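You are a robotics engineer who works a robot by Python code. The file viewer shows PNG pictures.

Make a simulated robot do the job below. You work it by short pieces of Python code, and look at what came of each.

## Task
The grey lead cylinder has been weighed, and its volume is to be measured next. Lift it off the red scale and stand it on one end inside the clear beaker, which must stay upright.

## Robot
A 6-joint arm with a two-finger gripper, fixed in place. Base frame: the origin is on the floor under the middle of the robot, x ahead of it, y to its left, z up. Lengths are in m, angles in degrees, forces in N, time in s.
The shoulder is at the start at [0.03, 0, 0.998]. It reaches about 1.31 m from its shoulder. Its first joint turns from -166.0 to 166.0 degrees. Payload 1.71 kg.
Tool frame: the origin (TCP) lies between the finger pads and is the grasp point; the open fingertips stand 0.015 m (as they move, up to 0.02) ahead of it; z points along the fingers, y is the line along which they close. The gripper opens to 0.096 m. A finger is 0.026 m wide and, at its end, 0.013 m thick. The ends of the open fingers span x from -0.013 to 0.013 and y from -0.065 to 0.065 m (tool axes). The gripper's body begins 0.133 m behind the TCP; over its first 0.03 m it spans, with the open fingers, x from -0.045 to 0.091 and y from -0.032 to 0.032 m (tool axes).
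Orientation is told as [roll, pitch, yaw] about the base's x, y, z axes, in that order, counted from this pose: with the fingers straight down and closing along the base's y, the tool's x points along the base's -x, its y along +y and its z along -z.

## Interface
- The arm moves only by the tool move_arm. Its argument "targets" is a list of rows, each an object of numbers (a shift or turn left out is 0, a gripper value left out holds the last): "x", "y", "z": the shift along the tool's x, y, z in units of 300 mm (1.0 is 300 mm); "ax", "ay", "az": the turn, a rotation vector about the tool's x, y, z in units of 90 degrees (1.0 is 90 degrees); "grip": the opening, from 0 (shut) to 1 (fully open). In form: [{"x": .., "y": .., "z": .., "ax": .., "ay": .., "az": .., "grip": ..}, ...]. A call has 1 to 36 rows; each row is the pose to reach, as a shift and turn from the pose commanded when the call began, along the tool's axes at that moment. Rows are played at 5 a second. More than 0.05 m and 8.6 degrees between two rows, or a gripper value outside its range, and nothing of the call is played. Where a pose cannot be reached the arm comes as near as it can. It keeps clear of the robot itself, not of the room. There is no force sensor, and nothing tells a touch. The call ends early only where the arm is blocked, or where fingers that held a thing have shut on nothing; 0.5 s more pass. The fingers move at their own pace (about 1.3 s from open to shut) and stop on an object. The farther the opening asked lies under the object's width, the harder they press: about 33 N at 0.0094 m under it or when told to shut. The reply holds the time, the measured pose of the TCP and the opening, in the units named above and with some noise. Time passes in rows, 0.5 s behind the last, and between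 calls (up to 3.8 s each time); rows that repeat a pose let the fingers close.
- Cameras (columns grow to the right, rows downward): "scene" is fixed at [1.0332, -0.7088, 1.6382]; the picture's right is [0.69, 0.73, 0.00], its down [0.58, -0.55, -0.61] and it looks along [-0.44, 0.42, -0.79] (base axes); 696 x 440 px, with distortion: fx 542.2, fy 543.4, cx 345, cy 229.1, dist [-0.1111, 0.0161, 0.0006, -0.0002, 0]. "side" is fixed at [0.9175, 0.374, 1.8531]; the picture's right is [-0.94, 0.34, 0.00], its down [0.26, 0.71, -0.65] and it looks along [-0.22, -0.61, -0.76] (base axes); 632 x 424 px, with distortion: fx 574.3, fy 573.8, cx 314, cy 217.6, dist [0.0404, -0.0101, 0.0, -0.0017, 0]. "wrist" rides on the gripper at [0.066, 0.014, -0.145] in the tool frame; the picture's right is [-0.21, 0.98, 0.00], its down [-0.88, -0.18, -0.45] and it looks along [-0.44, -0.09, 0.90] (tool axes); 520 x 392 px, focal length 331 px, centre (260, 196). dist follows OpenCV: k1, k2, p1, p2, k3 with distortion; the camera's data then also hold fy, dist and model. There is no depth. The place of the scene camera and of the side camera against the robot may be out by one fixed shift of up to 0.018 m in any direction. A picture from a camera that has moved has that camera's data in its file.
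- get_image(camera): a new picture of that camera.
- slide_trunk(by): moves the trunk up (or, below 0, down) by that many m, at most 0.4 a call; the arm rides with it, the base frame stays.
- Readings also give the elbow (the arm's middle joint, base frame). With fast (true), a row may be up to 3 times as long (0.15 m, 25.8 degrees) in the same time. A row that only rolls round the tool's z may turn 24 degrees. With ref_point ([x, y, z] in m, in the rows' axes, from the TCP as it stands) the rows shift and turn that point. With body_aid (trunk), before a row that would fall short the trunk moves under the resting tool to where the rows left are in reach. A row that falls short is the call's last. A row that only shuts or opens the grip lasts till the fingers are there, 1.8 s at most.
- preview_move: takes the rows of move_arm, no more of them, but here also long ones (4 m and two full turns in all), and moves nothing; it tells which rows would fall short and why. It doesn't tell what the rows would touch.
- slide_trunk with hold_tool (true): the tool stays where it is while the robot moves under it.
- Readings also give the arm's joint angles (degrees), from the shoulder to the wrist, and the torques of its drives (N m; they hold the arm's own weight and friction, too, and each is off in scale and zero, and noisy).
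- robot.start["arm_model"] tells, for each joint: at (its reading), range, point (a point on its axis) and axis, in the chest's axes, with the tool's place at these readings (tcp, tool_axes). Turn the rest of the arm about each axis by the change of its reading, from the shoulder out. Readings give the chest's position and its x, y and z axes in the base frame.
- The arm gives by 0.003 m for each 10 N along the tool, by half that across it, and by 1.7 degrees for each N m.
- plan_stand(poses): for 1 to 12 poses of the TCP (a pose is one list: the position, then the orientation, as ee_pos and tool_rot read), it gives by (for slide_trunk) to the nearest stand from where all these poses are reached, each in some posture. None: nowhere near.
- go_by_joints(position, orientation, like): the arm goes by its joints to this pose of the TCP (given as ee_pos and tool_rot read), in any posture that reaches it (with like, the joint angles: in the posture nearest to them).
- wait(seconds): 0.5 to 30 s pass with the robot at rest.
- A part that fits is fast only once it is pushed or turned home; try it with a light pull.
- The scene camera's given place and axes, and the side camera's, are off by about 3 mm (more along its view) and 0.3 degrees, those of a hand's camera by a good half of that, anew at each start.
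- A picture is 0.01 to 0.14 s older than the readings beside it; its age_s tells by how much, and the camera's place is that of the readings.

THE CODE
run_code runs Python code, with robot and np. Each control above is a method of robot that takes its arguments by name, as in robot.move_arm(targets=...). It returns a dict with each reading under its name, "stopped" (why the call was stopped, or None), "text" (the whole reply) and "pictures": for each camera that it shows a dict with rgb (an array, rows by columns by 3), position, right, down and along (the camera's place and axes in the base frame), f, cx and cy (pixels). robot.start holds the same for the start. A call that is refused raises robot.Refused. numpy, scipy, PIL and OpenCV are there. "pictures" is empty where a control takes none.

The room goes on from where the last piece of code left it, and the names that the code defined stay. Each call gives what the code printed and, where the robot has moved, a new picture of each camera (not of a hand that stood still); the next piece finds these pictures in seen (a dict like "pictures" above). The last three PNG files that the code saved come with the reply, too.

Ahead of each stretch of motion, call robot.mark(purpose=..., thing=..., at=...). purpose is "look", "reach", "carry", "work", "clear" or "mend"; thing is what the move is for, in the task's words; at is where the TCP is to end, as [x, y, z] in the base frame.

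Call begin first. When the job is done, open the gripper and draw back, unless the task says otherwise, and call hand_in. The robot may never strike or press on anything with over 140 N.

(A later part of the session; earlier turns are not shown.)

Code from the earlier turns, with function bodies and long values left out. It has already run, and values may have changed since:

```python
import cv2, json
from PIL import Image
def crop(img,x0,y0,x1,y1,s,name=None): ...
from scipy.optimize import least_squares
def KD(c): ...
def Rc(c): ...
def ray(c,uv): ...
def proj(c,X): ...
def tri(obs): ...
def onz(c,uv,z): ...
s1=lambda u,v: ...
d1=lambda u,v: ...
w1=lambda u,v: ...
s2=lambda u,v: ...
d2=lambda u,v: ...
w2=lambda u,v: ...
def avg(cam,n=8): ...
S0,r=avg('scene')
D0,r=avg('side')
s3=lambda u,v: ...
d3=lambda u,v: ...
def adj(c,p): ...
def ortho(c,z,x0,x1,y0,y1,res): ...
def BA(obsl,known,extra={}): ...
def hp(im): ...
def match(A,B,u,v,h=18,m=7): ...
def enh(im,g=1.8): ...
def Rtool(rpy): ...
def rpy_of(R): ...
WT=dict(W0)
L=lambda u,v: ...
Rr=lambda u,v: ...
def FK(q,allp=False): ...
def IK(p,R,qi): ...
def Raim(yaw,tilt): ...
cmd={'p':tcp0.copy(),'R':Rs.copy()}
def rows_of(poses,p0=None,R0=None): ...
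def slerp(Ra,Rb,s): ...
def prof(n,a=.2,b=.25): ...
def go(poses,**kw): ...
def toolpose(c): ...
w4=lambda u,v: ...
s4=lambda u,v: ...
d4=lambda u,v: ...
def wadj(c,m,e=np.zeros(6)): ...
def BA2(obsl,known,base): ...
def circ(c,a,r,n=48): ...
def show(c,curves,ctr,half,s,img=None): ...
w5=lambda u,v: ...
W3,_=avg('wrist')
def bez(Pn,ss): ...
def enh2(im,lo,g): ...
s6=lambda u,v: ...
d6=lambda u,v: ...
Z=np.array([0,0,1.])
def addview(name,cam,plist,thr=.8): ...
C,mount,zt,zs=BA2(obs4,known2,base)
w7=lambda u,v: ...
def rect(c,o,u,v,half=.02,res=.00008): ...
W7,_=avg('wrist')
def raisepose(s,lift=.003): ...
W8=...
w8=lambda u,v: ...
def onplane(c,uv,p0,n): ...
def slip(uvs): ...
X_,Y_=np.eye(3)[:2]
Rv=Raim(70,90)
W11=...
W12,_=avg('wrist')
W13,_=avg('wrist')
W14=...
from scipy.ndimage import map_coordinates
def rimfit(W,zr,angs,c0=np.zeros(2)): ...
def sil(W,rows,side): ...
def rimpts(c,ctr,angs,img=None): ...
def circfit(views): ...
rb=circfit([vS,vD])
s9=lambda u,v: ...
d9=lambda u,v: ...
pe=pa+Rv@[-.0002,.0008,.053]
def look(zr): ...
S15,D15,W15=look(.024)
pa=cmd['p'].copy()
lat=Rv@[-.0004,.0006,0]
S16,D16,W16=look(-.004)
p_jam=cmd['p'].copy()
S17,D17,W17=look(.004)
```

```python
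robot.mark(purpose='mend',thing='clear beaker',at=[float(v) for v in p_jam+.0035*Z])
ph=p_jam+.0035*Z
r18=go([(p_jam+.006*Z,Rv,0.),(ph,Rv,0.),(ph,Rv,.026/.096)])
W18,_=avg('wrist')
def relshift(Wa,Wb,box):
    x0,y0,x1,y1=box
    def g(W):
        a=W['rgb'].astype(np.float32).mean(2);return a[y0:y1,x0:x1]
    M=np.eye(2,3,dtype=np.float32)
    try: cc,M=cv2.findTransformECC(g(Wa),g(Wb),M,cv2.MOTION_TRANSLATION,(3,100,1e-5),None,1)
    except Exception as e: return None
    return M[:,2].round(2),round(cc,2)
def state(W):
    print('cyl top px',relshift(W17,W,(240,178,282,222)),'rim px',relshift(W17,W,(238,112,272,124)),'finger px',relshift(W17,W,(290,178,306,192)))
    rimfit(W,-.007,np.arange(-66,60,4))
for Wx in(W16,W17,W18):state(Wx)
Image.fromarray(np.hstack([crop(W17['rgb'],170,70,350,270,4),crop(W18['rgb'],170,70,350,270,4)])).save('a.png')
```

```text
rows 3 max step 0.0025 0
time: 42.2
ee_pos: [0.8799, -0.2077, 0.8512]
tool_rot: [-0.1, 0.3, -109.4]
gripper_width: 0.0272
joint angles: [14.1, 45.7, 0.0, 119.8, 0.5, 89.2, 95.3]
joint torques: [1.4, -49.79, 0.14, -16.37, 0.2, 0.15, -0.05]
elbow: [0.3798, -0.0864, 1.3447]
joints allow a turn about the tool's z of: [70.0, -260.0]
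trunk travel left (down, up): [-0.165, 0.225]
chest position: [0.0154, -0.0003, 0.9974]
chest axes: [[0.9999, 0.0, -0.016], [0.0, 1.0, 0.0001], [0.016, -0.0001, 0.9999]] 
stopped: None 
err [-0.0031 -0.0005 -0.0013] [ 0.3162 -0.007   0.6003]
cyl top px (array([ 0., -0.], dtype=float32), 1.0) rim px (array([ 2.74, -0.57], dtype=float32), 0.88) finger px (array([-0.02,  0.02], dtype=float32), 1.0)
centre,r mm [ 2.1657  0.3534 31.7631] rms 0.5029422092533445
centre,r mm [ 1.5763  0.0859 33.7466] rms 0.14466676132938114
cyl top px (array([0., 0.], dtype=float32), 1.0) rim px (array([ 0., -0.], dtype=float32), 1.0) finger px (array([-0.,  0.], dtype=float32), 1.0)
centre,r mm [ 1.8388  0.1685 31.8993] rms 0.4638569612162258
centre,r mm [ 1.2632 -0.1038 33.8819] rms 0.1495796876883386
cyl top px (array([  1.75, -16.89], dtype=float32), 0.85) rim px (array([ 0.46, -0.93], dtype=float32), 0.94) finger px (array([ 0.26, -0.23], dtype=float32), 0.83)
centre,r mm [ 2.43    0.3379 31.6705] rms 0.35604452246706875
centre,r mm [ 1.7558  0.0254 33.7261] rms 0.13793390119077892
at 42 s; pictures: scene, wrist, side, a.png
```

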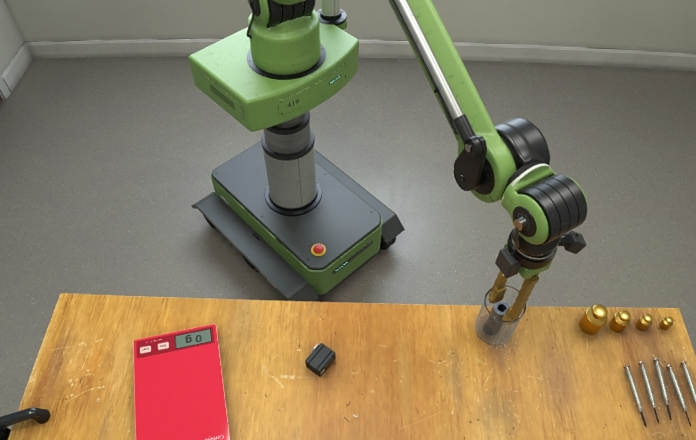

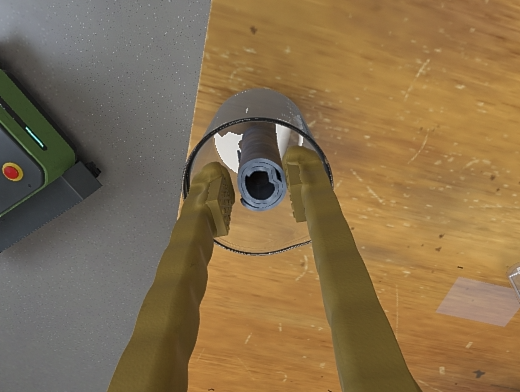

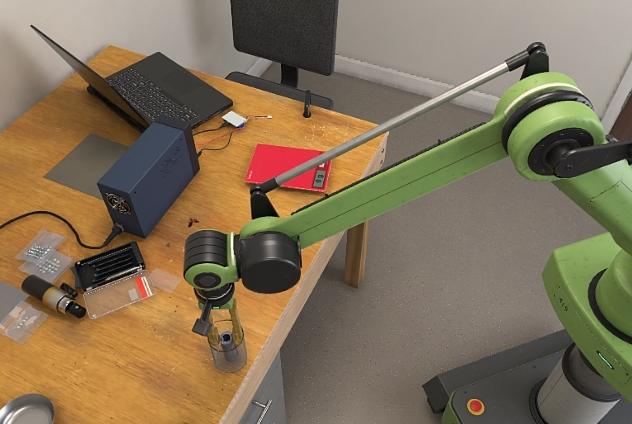

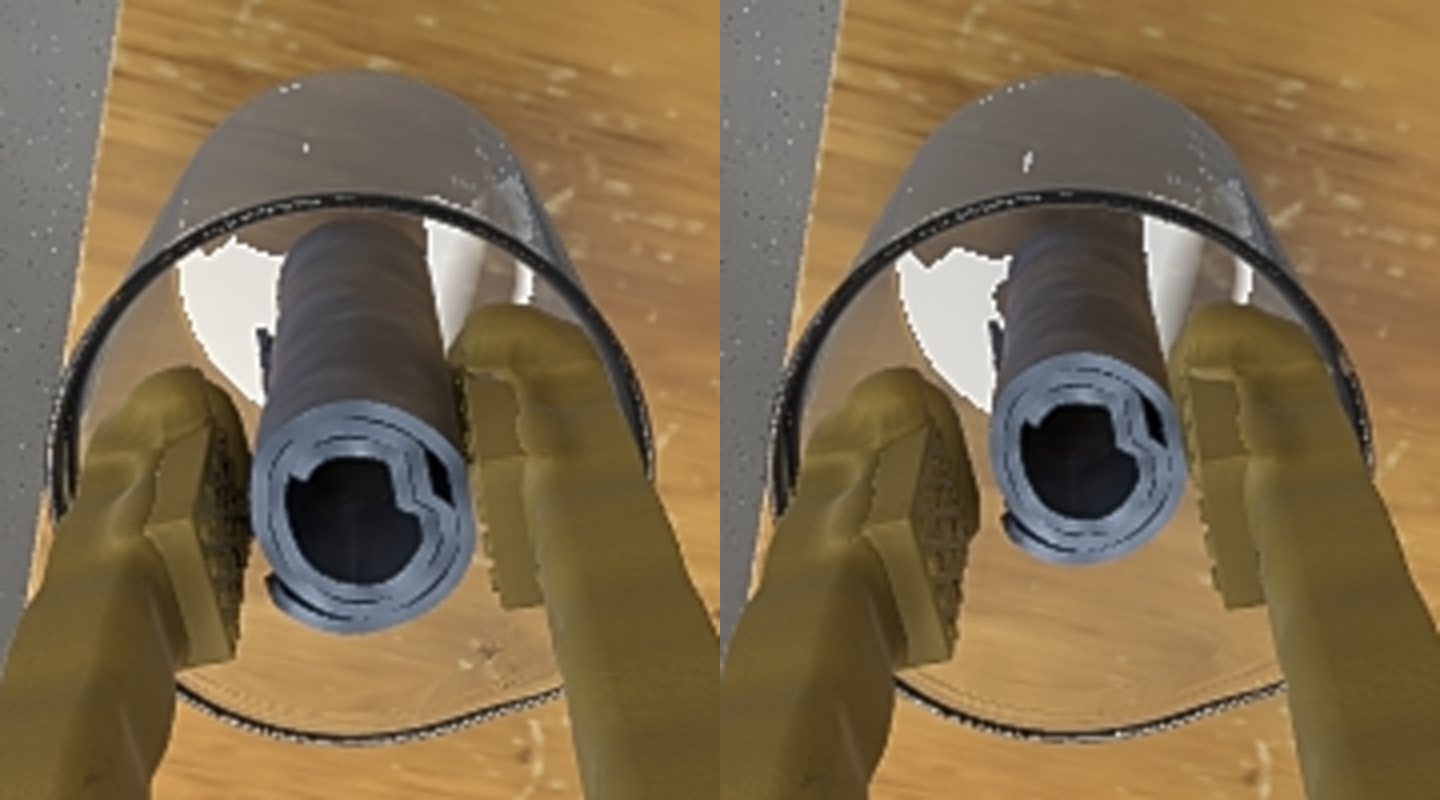

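```python
S19,D19,W19=look(-.007)
print(relshift(W18,W19,(242,162,282,206)))
def topfit(W):
    g0=W17['rgb'].astype(np.float32).mean(2);g1=W['rgb'].astype(np.float32).mean(2)
    s=np.arange(-.011,.011,.0003);A,B=np.meshgrid(s,s);m=(A/.0125)**2+(B/.0108)**2<1
    Pp=np.c_[A[m]-.001,B[m]+.0008,np.full(m.sum(),-.0105)]
    def samp(g,Pq):
        uv=proj(WT,Pq)-.5;v=map_coordinates(g,[uv[:,1],uv[:,0]],order=1);return (v-v.mean())/v.std()
    ref=samp(cv2.GaussianBlur(g0,(0,0),.8),Pp);g1=cv2.GaussianBlur(g1,(0,0),.7)
    best=min((least_squares(lambda p:samp(g1,Pp+p*1e-3)-ref,[0.01,0.01,z0],diff_step=None) for z0 in(10.,18.,26.,34.)),key=lambda s:s.cost)
    print('top moved (mm, tool axes)',best.x,round(best.cost/len(ref),3));return best.x
topfit(W18);topfit(W19)
circfit([(C['S'],rimpts(C['S'],rb[:3],np.r_[-30:-10:4,5:40:4,205:250:4],S19['rgb'])),(C['D'],rimpts(C['D'],rb[:3],np.r_[20:110:4,165:185:4],D19['rgb']))])
```

```text
tool by cam [ 0.8792 -0.2077  0.8512]
(array([0., 0.], dtype=float32), 1.0)
top moved (mm, tool axes) [-2.5218  0.1299 21.6992] 0.008
top moved (mm, tool axes) [-2.5252  0.1295 21.7063] 0.008
[ 0.8805 -0.2068  0.8524  0.034 ] 0.00033806723361594354
at 42 s; pictures: a.png, b.png, c.png
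```

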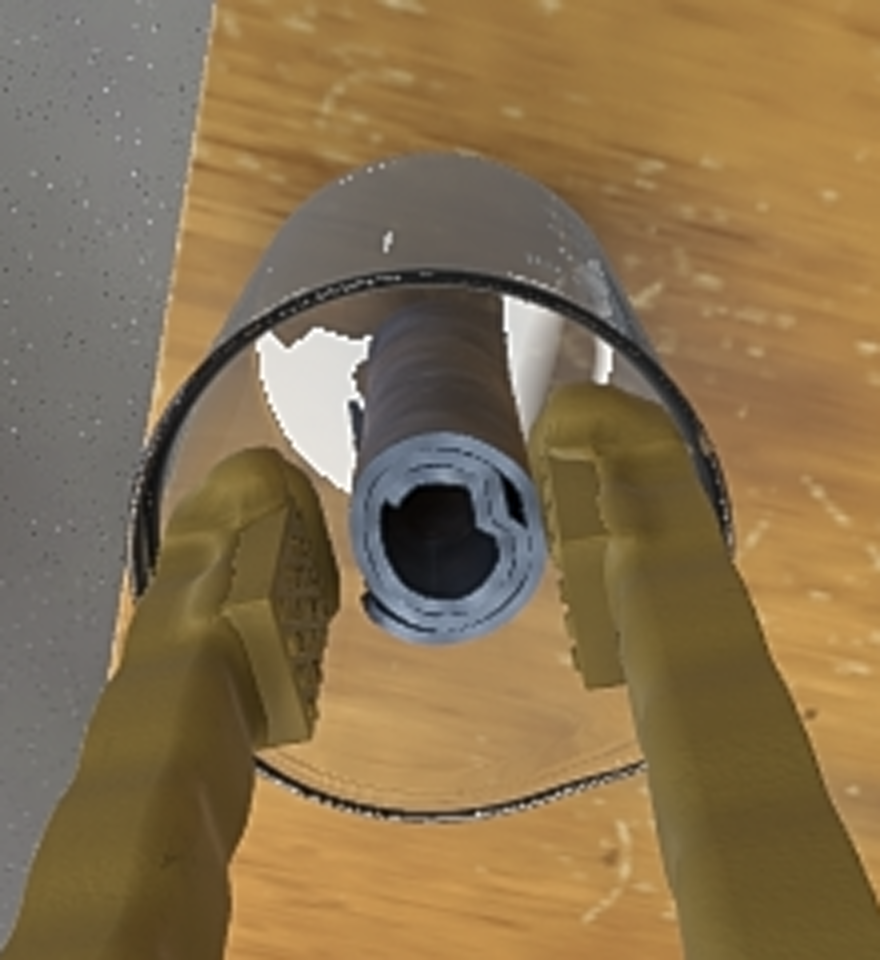

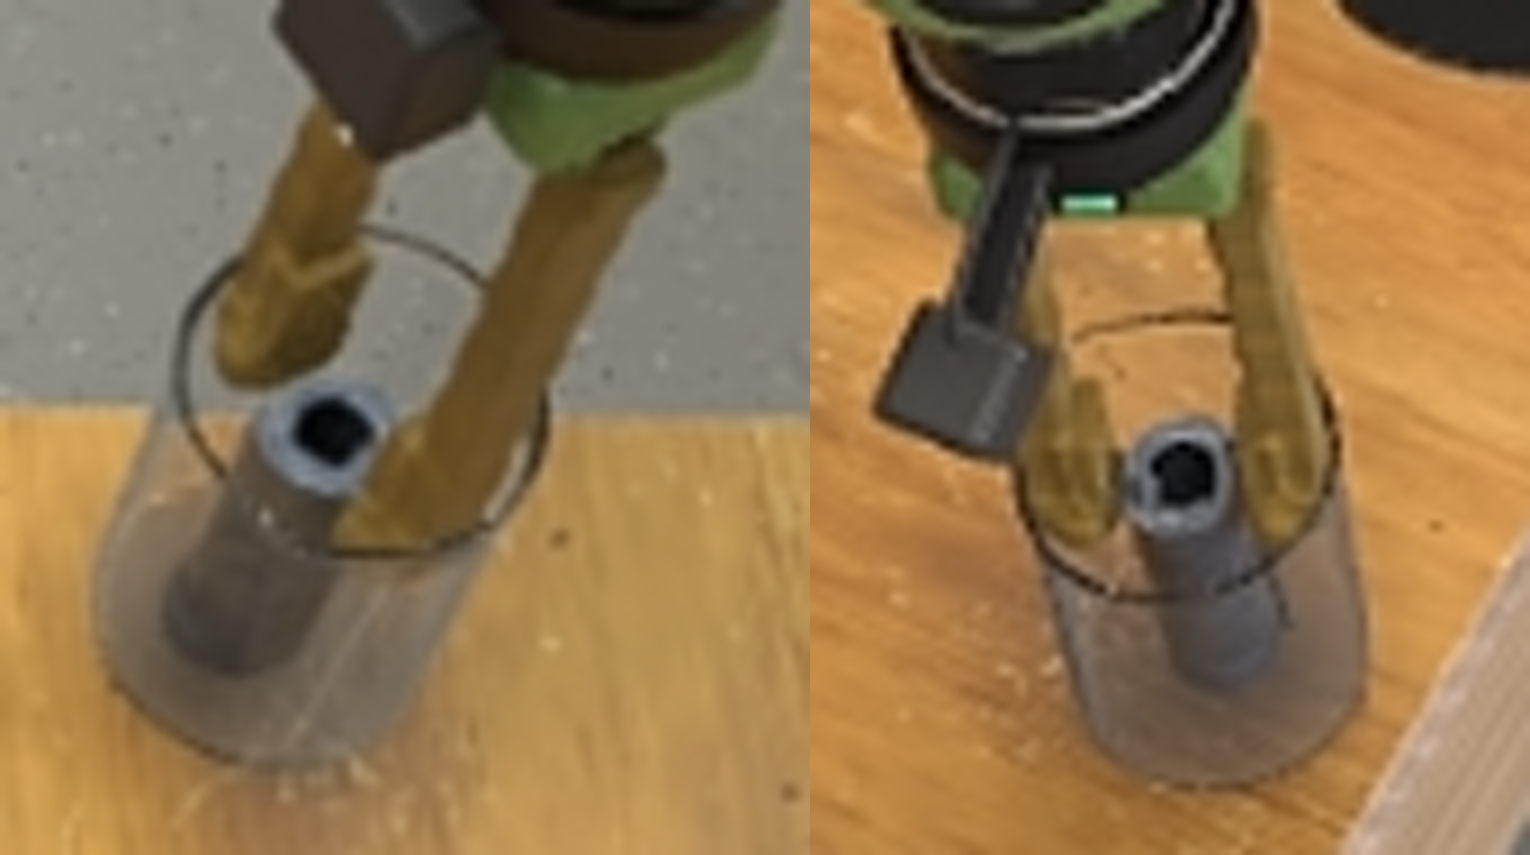

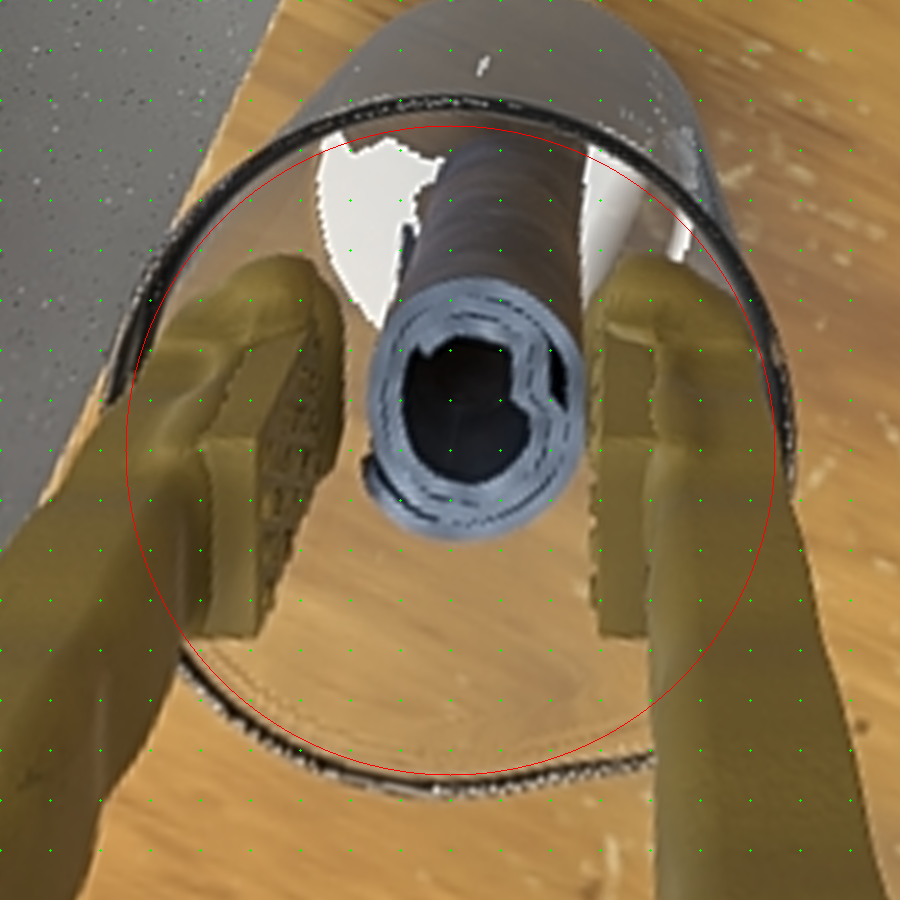

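```python
r20=go([(ph,Rv,.0226/.096)])
S20,D20,W20=look(-.007)
topfit(W20);state(W20)
def beak(Sx,Dx): return circfit([(C['S'],rimpts(C['S'],rb[:3],np.r_[-30:-10:4,5:40:4,205:250:4],Sx['rgb'])),(C['D'],rimpts(C['D'],rb[:3],np.r_[20:110:4,165:185:4],Dx['rgb']))])
beak(S20,D20)
```

```text
rows 1 max step 0 0
time: 43.3
ee_pos: [0.88, -0.2078, 0.8515]
tool_rot: [0.0, 0.1, -109.4]
gripper_width: 0.0272
joint angles: [14.1, 45.7, 0.0, 119.8, 0.3, 89.0, 95.3]
joint torques: [0.33, -51.04, 0.24, -16.94, -0.03, 0.34, 0.02]
elbow: [0.377, -0.0873, 1.3495]
joints allow a turn about the tool's z of: [70.0, -260.0]
trunk travel left (down, up): [-0.165, 0.225]
chest position: [0.0155, -0.0002, 0.9974]
chest axes: [[0.9999, 0.0, -0.0161], [0.0, 1.0, 0.0], [0.0161, 0.0, 0.9999]] 
stopped: None 
err [-0.003  -0.0006 -0.001 ] [ 0.0941 -0.0337  0.6   ]
tool by cam [ 0.8795 -0.2081  0.8514]
top moved (mm, tool axes) [-2.5037  0.1186 21.642 ] 0.007
cyl top px (array([  1.72, -16.88], dtype=float32), 0.85) rim px (array([ 0.58, -0.86], dtype=float32), 0.93) finger px (array([-0.23, -0.17], dtype=float32), 0.81)
centre,r mm [ 2.4319  0.3125 31.6406] rms 0.42238201317837143
centre,r mm [ 1.6988  0.006  33.768 ] rms 0.1348784469448589
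[ 0.8804 -0.2072  0.8525  0.0339] 0.0003440326353124262
at 43 s; pictures: scene, wrist, side, a.png, b.png, c.png
```

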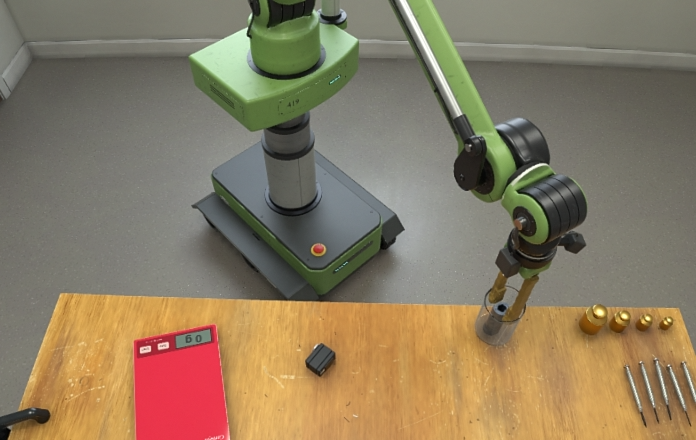

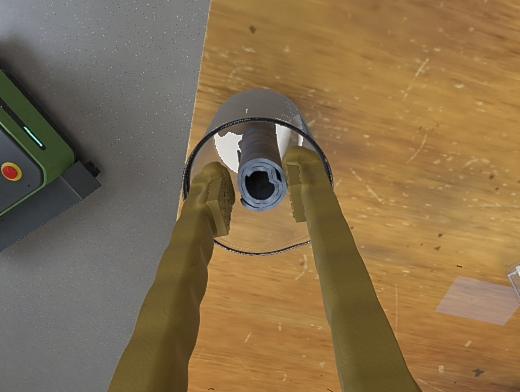

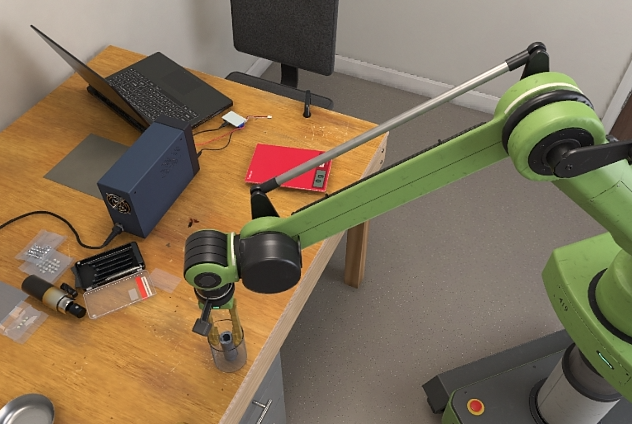

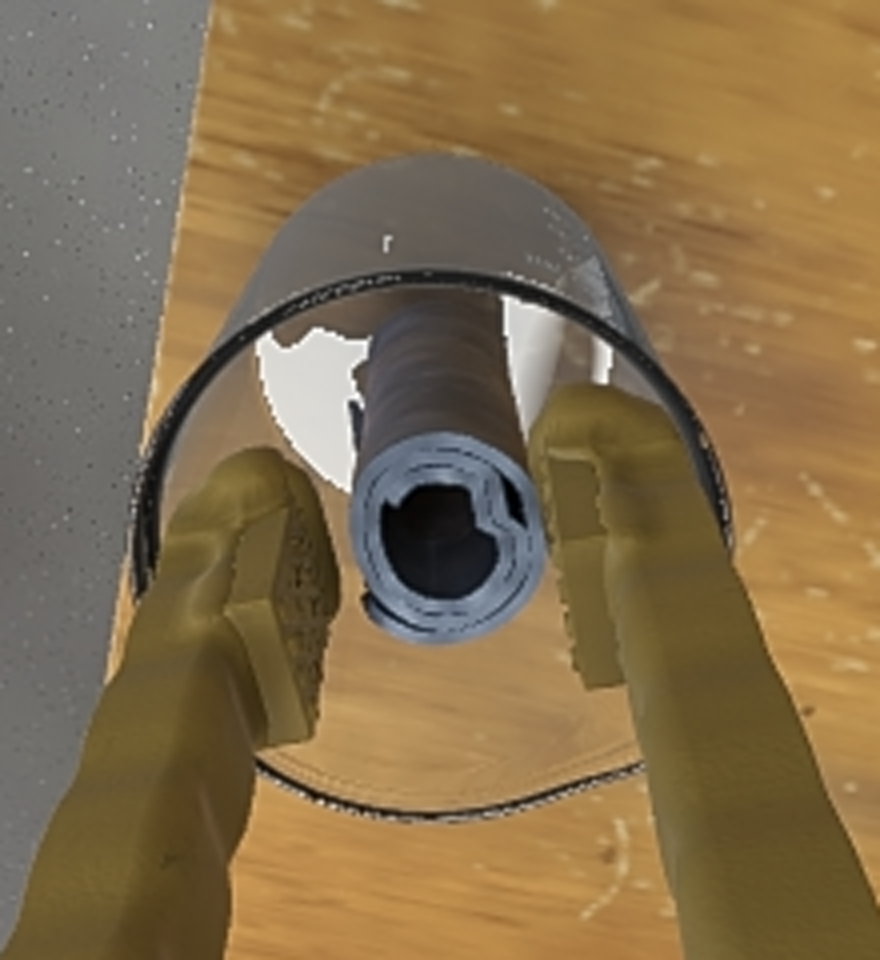

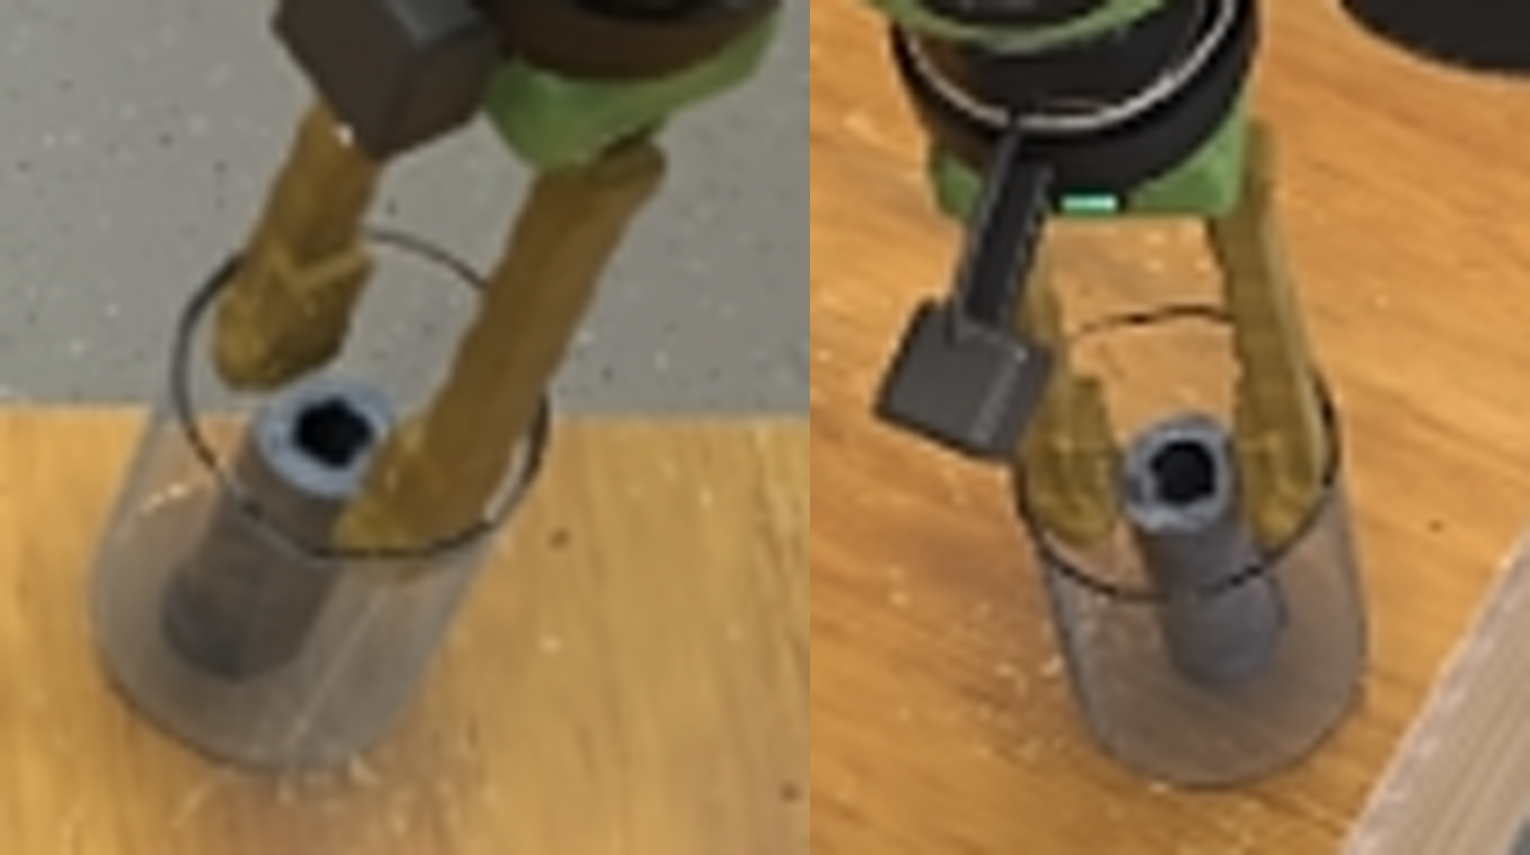

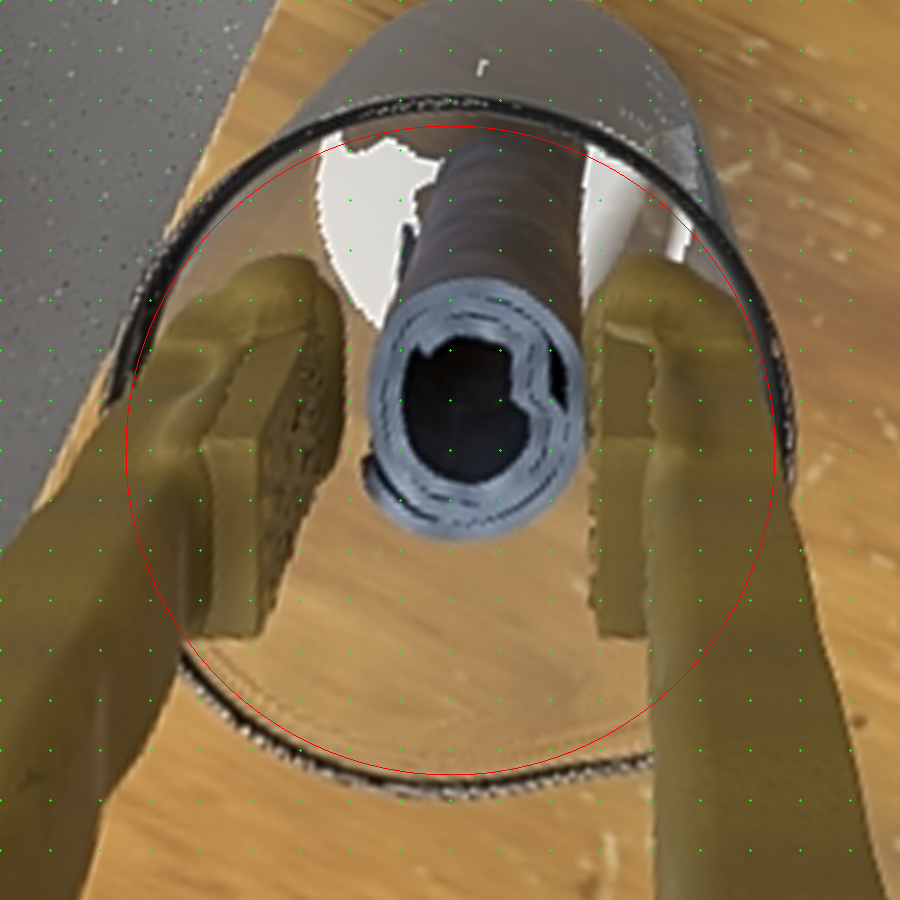

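```python
def gap(W,rows=range(262,330)):
    g=W['rgb'].astype(float)[...,0];res=[]
    for v in rows:
        d=np.gradient(cv2.GaussianBlur(g[v:v+1],(0,0),.8)[0]);e=[]
        for lo,hi,sg in((190,225,1),(305,330,-1),(125,180,-1),(350,395,1)):
            k=lo+np.argmax(sg*d[lo:hi]);a,b,c=sg*d[k-1:k+2];e.append(k+.5*(a-c)/(a-2*b+c))
        res.append(e)
    return np.array(res)
g0=gap(W13)
for n,Wx in dict(W3=W3,W7=W7,W8=W8,W11=W11,W12=W12,W14=W14,W15=W15,W16=W16,W17=W17,W18=W18,W20=W20).items():
    d=np.median(gap(Wx)-g0,0);print(n,d.round(2),'open px',round((d[1]-d[0]+d[3]-d[2])/2,2))
sA=lambda u,v:np.array([465+u/9,260+v/9]);dA=lambda u,v:np.array([185+(u-810)/9,285+v/9])
for n,a,b in(('16',(378,369),(1165,435)),('17',(384,354),(1160,415)),('20',(334,429),(1180,470))):
    print(n,tri([(C['S'],sA(*a)),(C['D'],dA(*b))]))
print('on table',tri([(C['S'],np.array([393+37.8,366+26.5])),(C['D'],np.array([165+33.8,240+24.9]))]))
```

```text
W3 [-1.02  1.57  0.31  2.58] open px 2.43
W7 [ -0.03 -12.21  -0.36   0.98] open px -5.42
W8 [ 0.02  0.09 -0.1  -0.24] open px -0.04
W11 [-7.94  8.32 -7.77  8.27] open px 16.15
W12 [-0.02 -0.   -0.06  0.03] open px 0.05
W14 [-0.01 -0.05  0.23 -0.09] open px -0.18
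W15 [-0.02 -0.04  0.27 -0.12] open px -0.21
W16 [-0.01 -0.07  0.25 -0.16] open px -0.23
W17 [-0.01 -0.03  0.22 -0.17] open px -0.21
W18 [-0.3   0.29 -0.09  0.15] open px 0.41
W20 [-0.18  0.14  0.12  0.03] open px 0.12
16 (array([ 0.8817, -0.207 ,  0.8632]), [array([0.1, 0.1]), array([ 0.1, -0. ])])
17 (array([ 0.8817, -0.208 ,  0.8701]), [array([0.1, 0.1]), array([ 0.1, -0. ])])
20 (array([ 0.8799, -0.2099,  0.8419]), [array([0.2, 0.1]), array([ 0.2, -0.1])])
on table (array([ 0.8927, -0.4072,  0.8348]), [array([-0.2, -0.1]), array([-0.2,  0.1])])
at 43 s; pictures: none, as the robot has not moved
```

```python
gq=.0277/.096
robot.mark(purpose='clear',thing='grey lead cylinder',at=[float(v) for v in ph+.004*Z])
r21=go([(ph,Rv,gq)]+[(ph+d*Z,Rv,gq) for d in(.0005,.0015,.003,.004)])
S21,D21,W21=look(-.001)
def report(Sx,Dx,Wx):
    topfit(Wx);d=np.median(gap(Wx)-gap(W17),0);print('gap mm',27.2+(d[1]-d[0]+d[3]-d[2])/2/1.47,d.round(2));beak(Sx,Dx)
report(S21,D21,W21);o=rimfit(W21,-.001,np.arange(-66,60,4))
```

```text
rows 5 max step 0.0015 0
time: 45.6
ee_pos: [0.8787, -0.2076, 0.8565]
tool_rot: [-0.2, 0.1, -109.4]
gripper_width: 0.026
joint angles: [14.1, 45.6, 0.0, 119.2, 0.3, 89.2, 95.3]
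joint torques: [1.2, -48.99, -0.04, -15.35, 0.03, 0.18, -0.01]
elbow: [0.377, -0.0873, 1.3495]
joints allow a turn about the tool's z of: [70.0, -260.0]
trunk travel left (down, up): [-0.165, 0.225]
chest position: [0.0153, -0.0002, 0.9974]
chest axes: [[0.9999, 0.0, -0.0159], [0.0, 1.0, 0.0], [0.0159, 0.0, 0.9999]] 
stopped: None 
err [-0.0043 -0.0004  0.    ] [0.1616 0.1546 0.6002]
tool by cam [ 0.8793 -0.2086  0.8581]
top moved (mm, tool axes) [-5.2949 -1.3431 29.4619] 0.028
gap mm 26.958667085109695 [ 0.18 -0.18  0.16 -0.19]
[ 0.8817 -0.2068  0.8519  0.034 ] 0.00029685446784652415
centre,r mm [ 3.1281 -0.0029 31.6144] rms 0.5421080959690298
centre,r mm [ 2.1765 -0.2348 33.9452] rms 0.1404925770850411
at 46 s; pictures: scene, wrist, side, a.png, b.png, c.png
```

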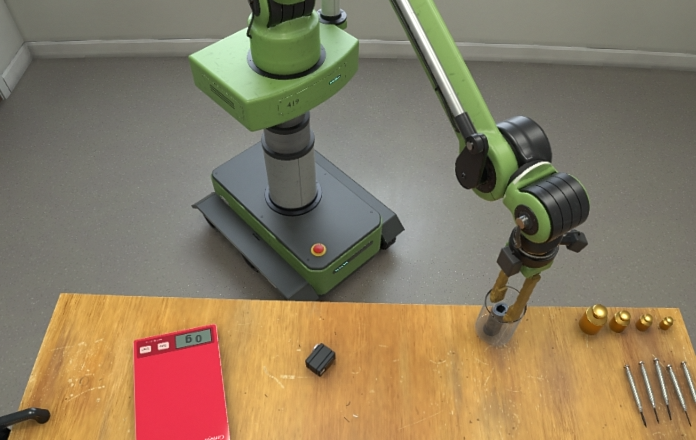

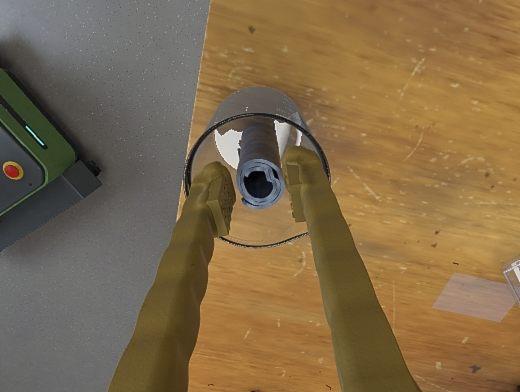

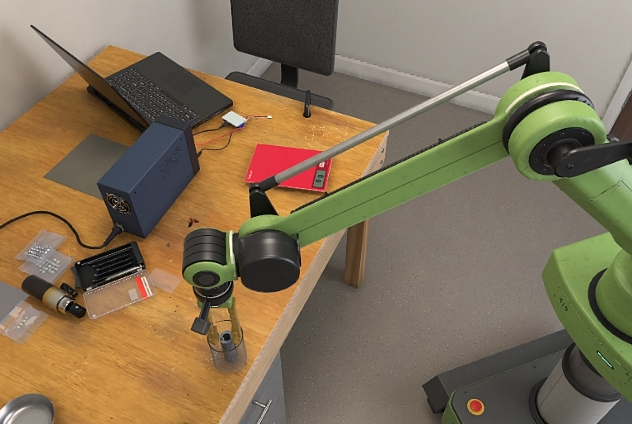

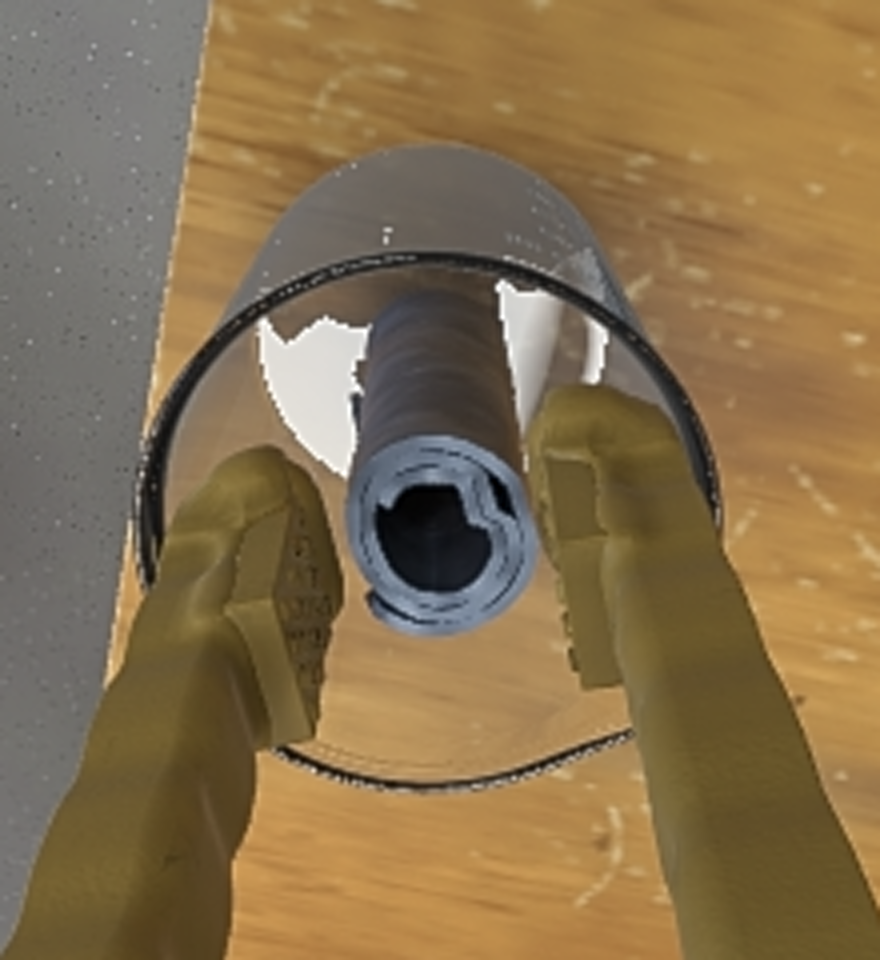

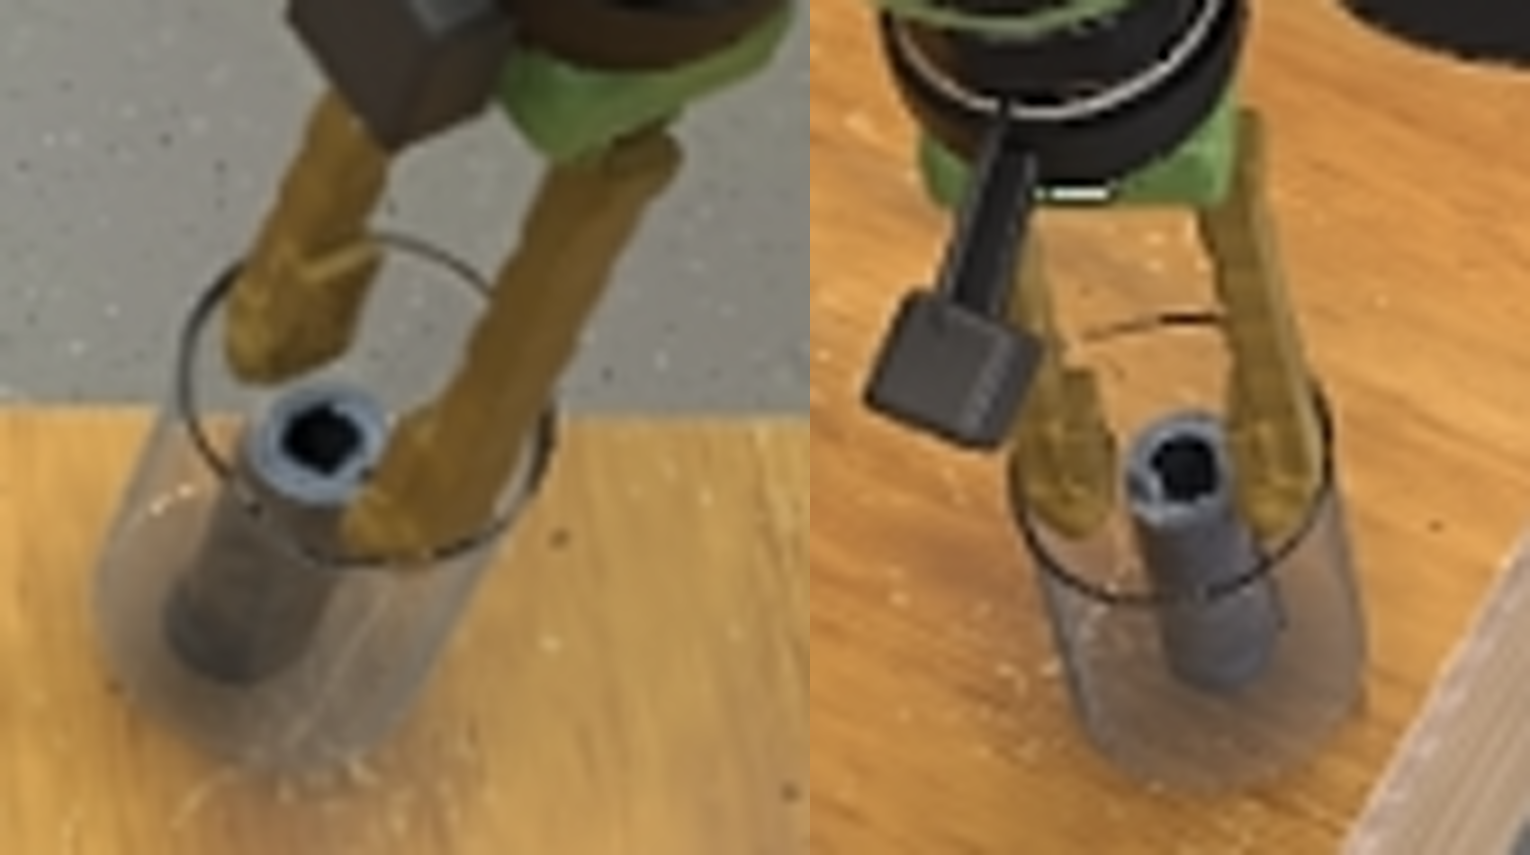

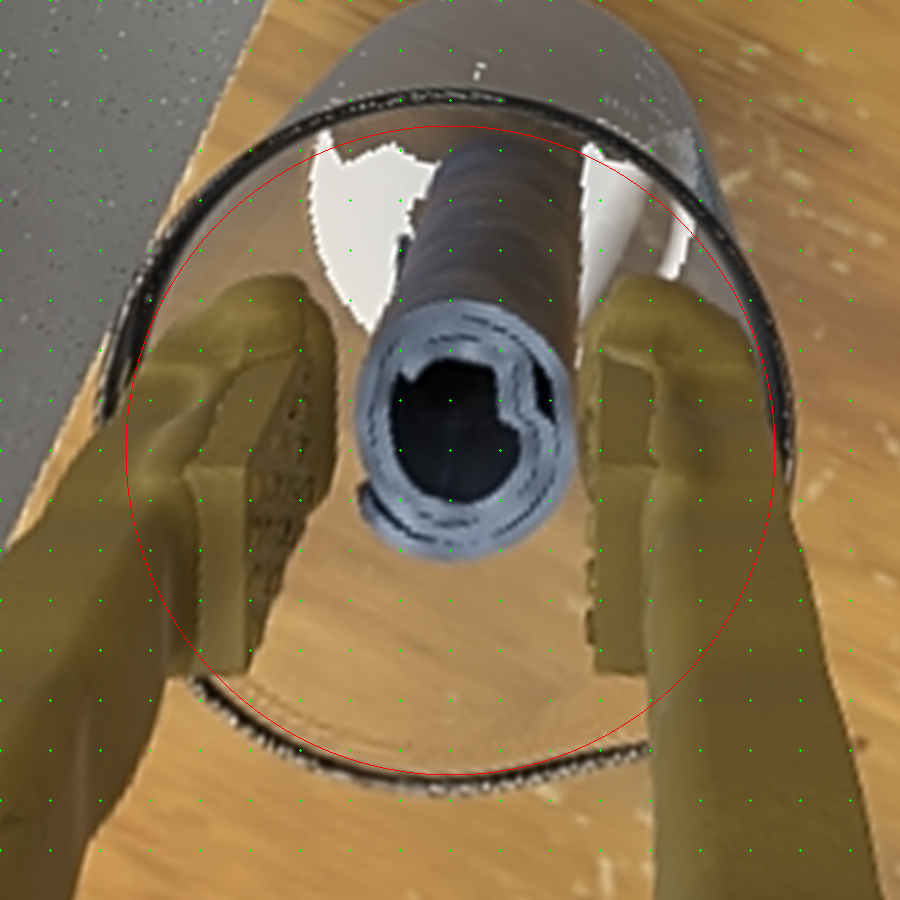

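```python
pa=cmd['p'].copy()
robot.mark(purpose='clear',thing='grey lead cylinder',at=[float(v) for v in pa+.12*Z])
r22=go([(pa+d*Z,Rv,g) for d,g in((.0015,gq),(.005,.25),(.010,.25),(.017,.25),(.024,.25),(.028,.25))])
S22,D22,W22=look(.033);beak(S22,D22)
```

```text
rows 6 max step 0.007 0
time: 47.1
ee_pos: [0.8809, -0.2082, 0.8872]
tool_rot: [-0.2, 0.1, -109.4]
gripper_width: 0.0232
joint angles: [14.0, 43.9, 0.0, 116.5, 0.3, 89.2, 95.4]
joint torques: [0.56, -48.67, 0.08, -15.74, 0.07, 0.16, 0.03]
elbow: [0.3646, -0.0825, 1.3604]
joints allow a turn about the tool's z of: [70.0, -260.0]
trunk travel left (down, up): [-0.165, 0.225]
chest position: [0.0152, -0.0001, 0.9975]
chest axes: [[0.9999, 0.0, -0.0158], [0.0, 1.0, -0.0001], [0.0158, 0.0001, 0.9999]] 
stopped: None 
err [-0.0021 -0.001   0.0027] [0.1616 0.1546 0.6002]
tool by cam [ 0.88   -0.2071  0.8868]
[ 0.8816 -0.2068  0.8515  0.0339] 0.0002579911841617475
at 47 s; pictures: scene, wrist, side, a.png, b.png, c.png
```

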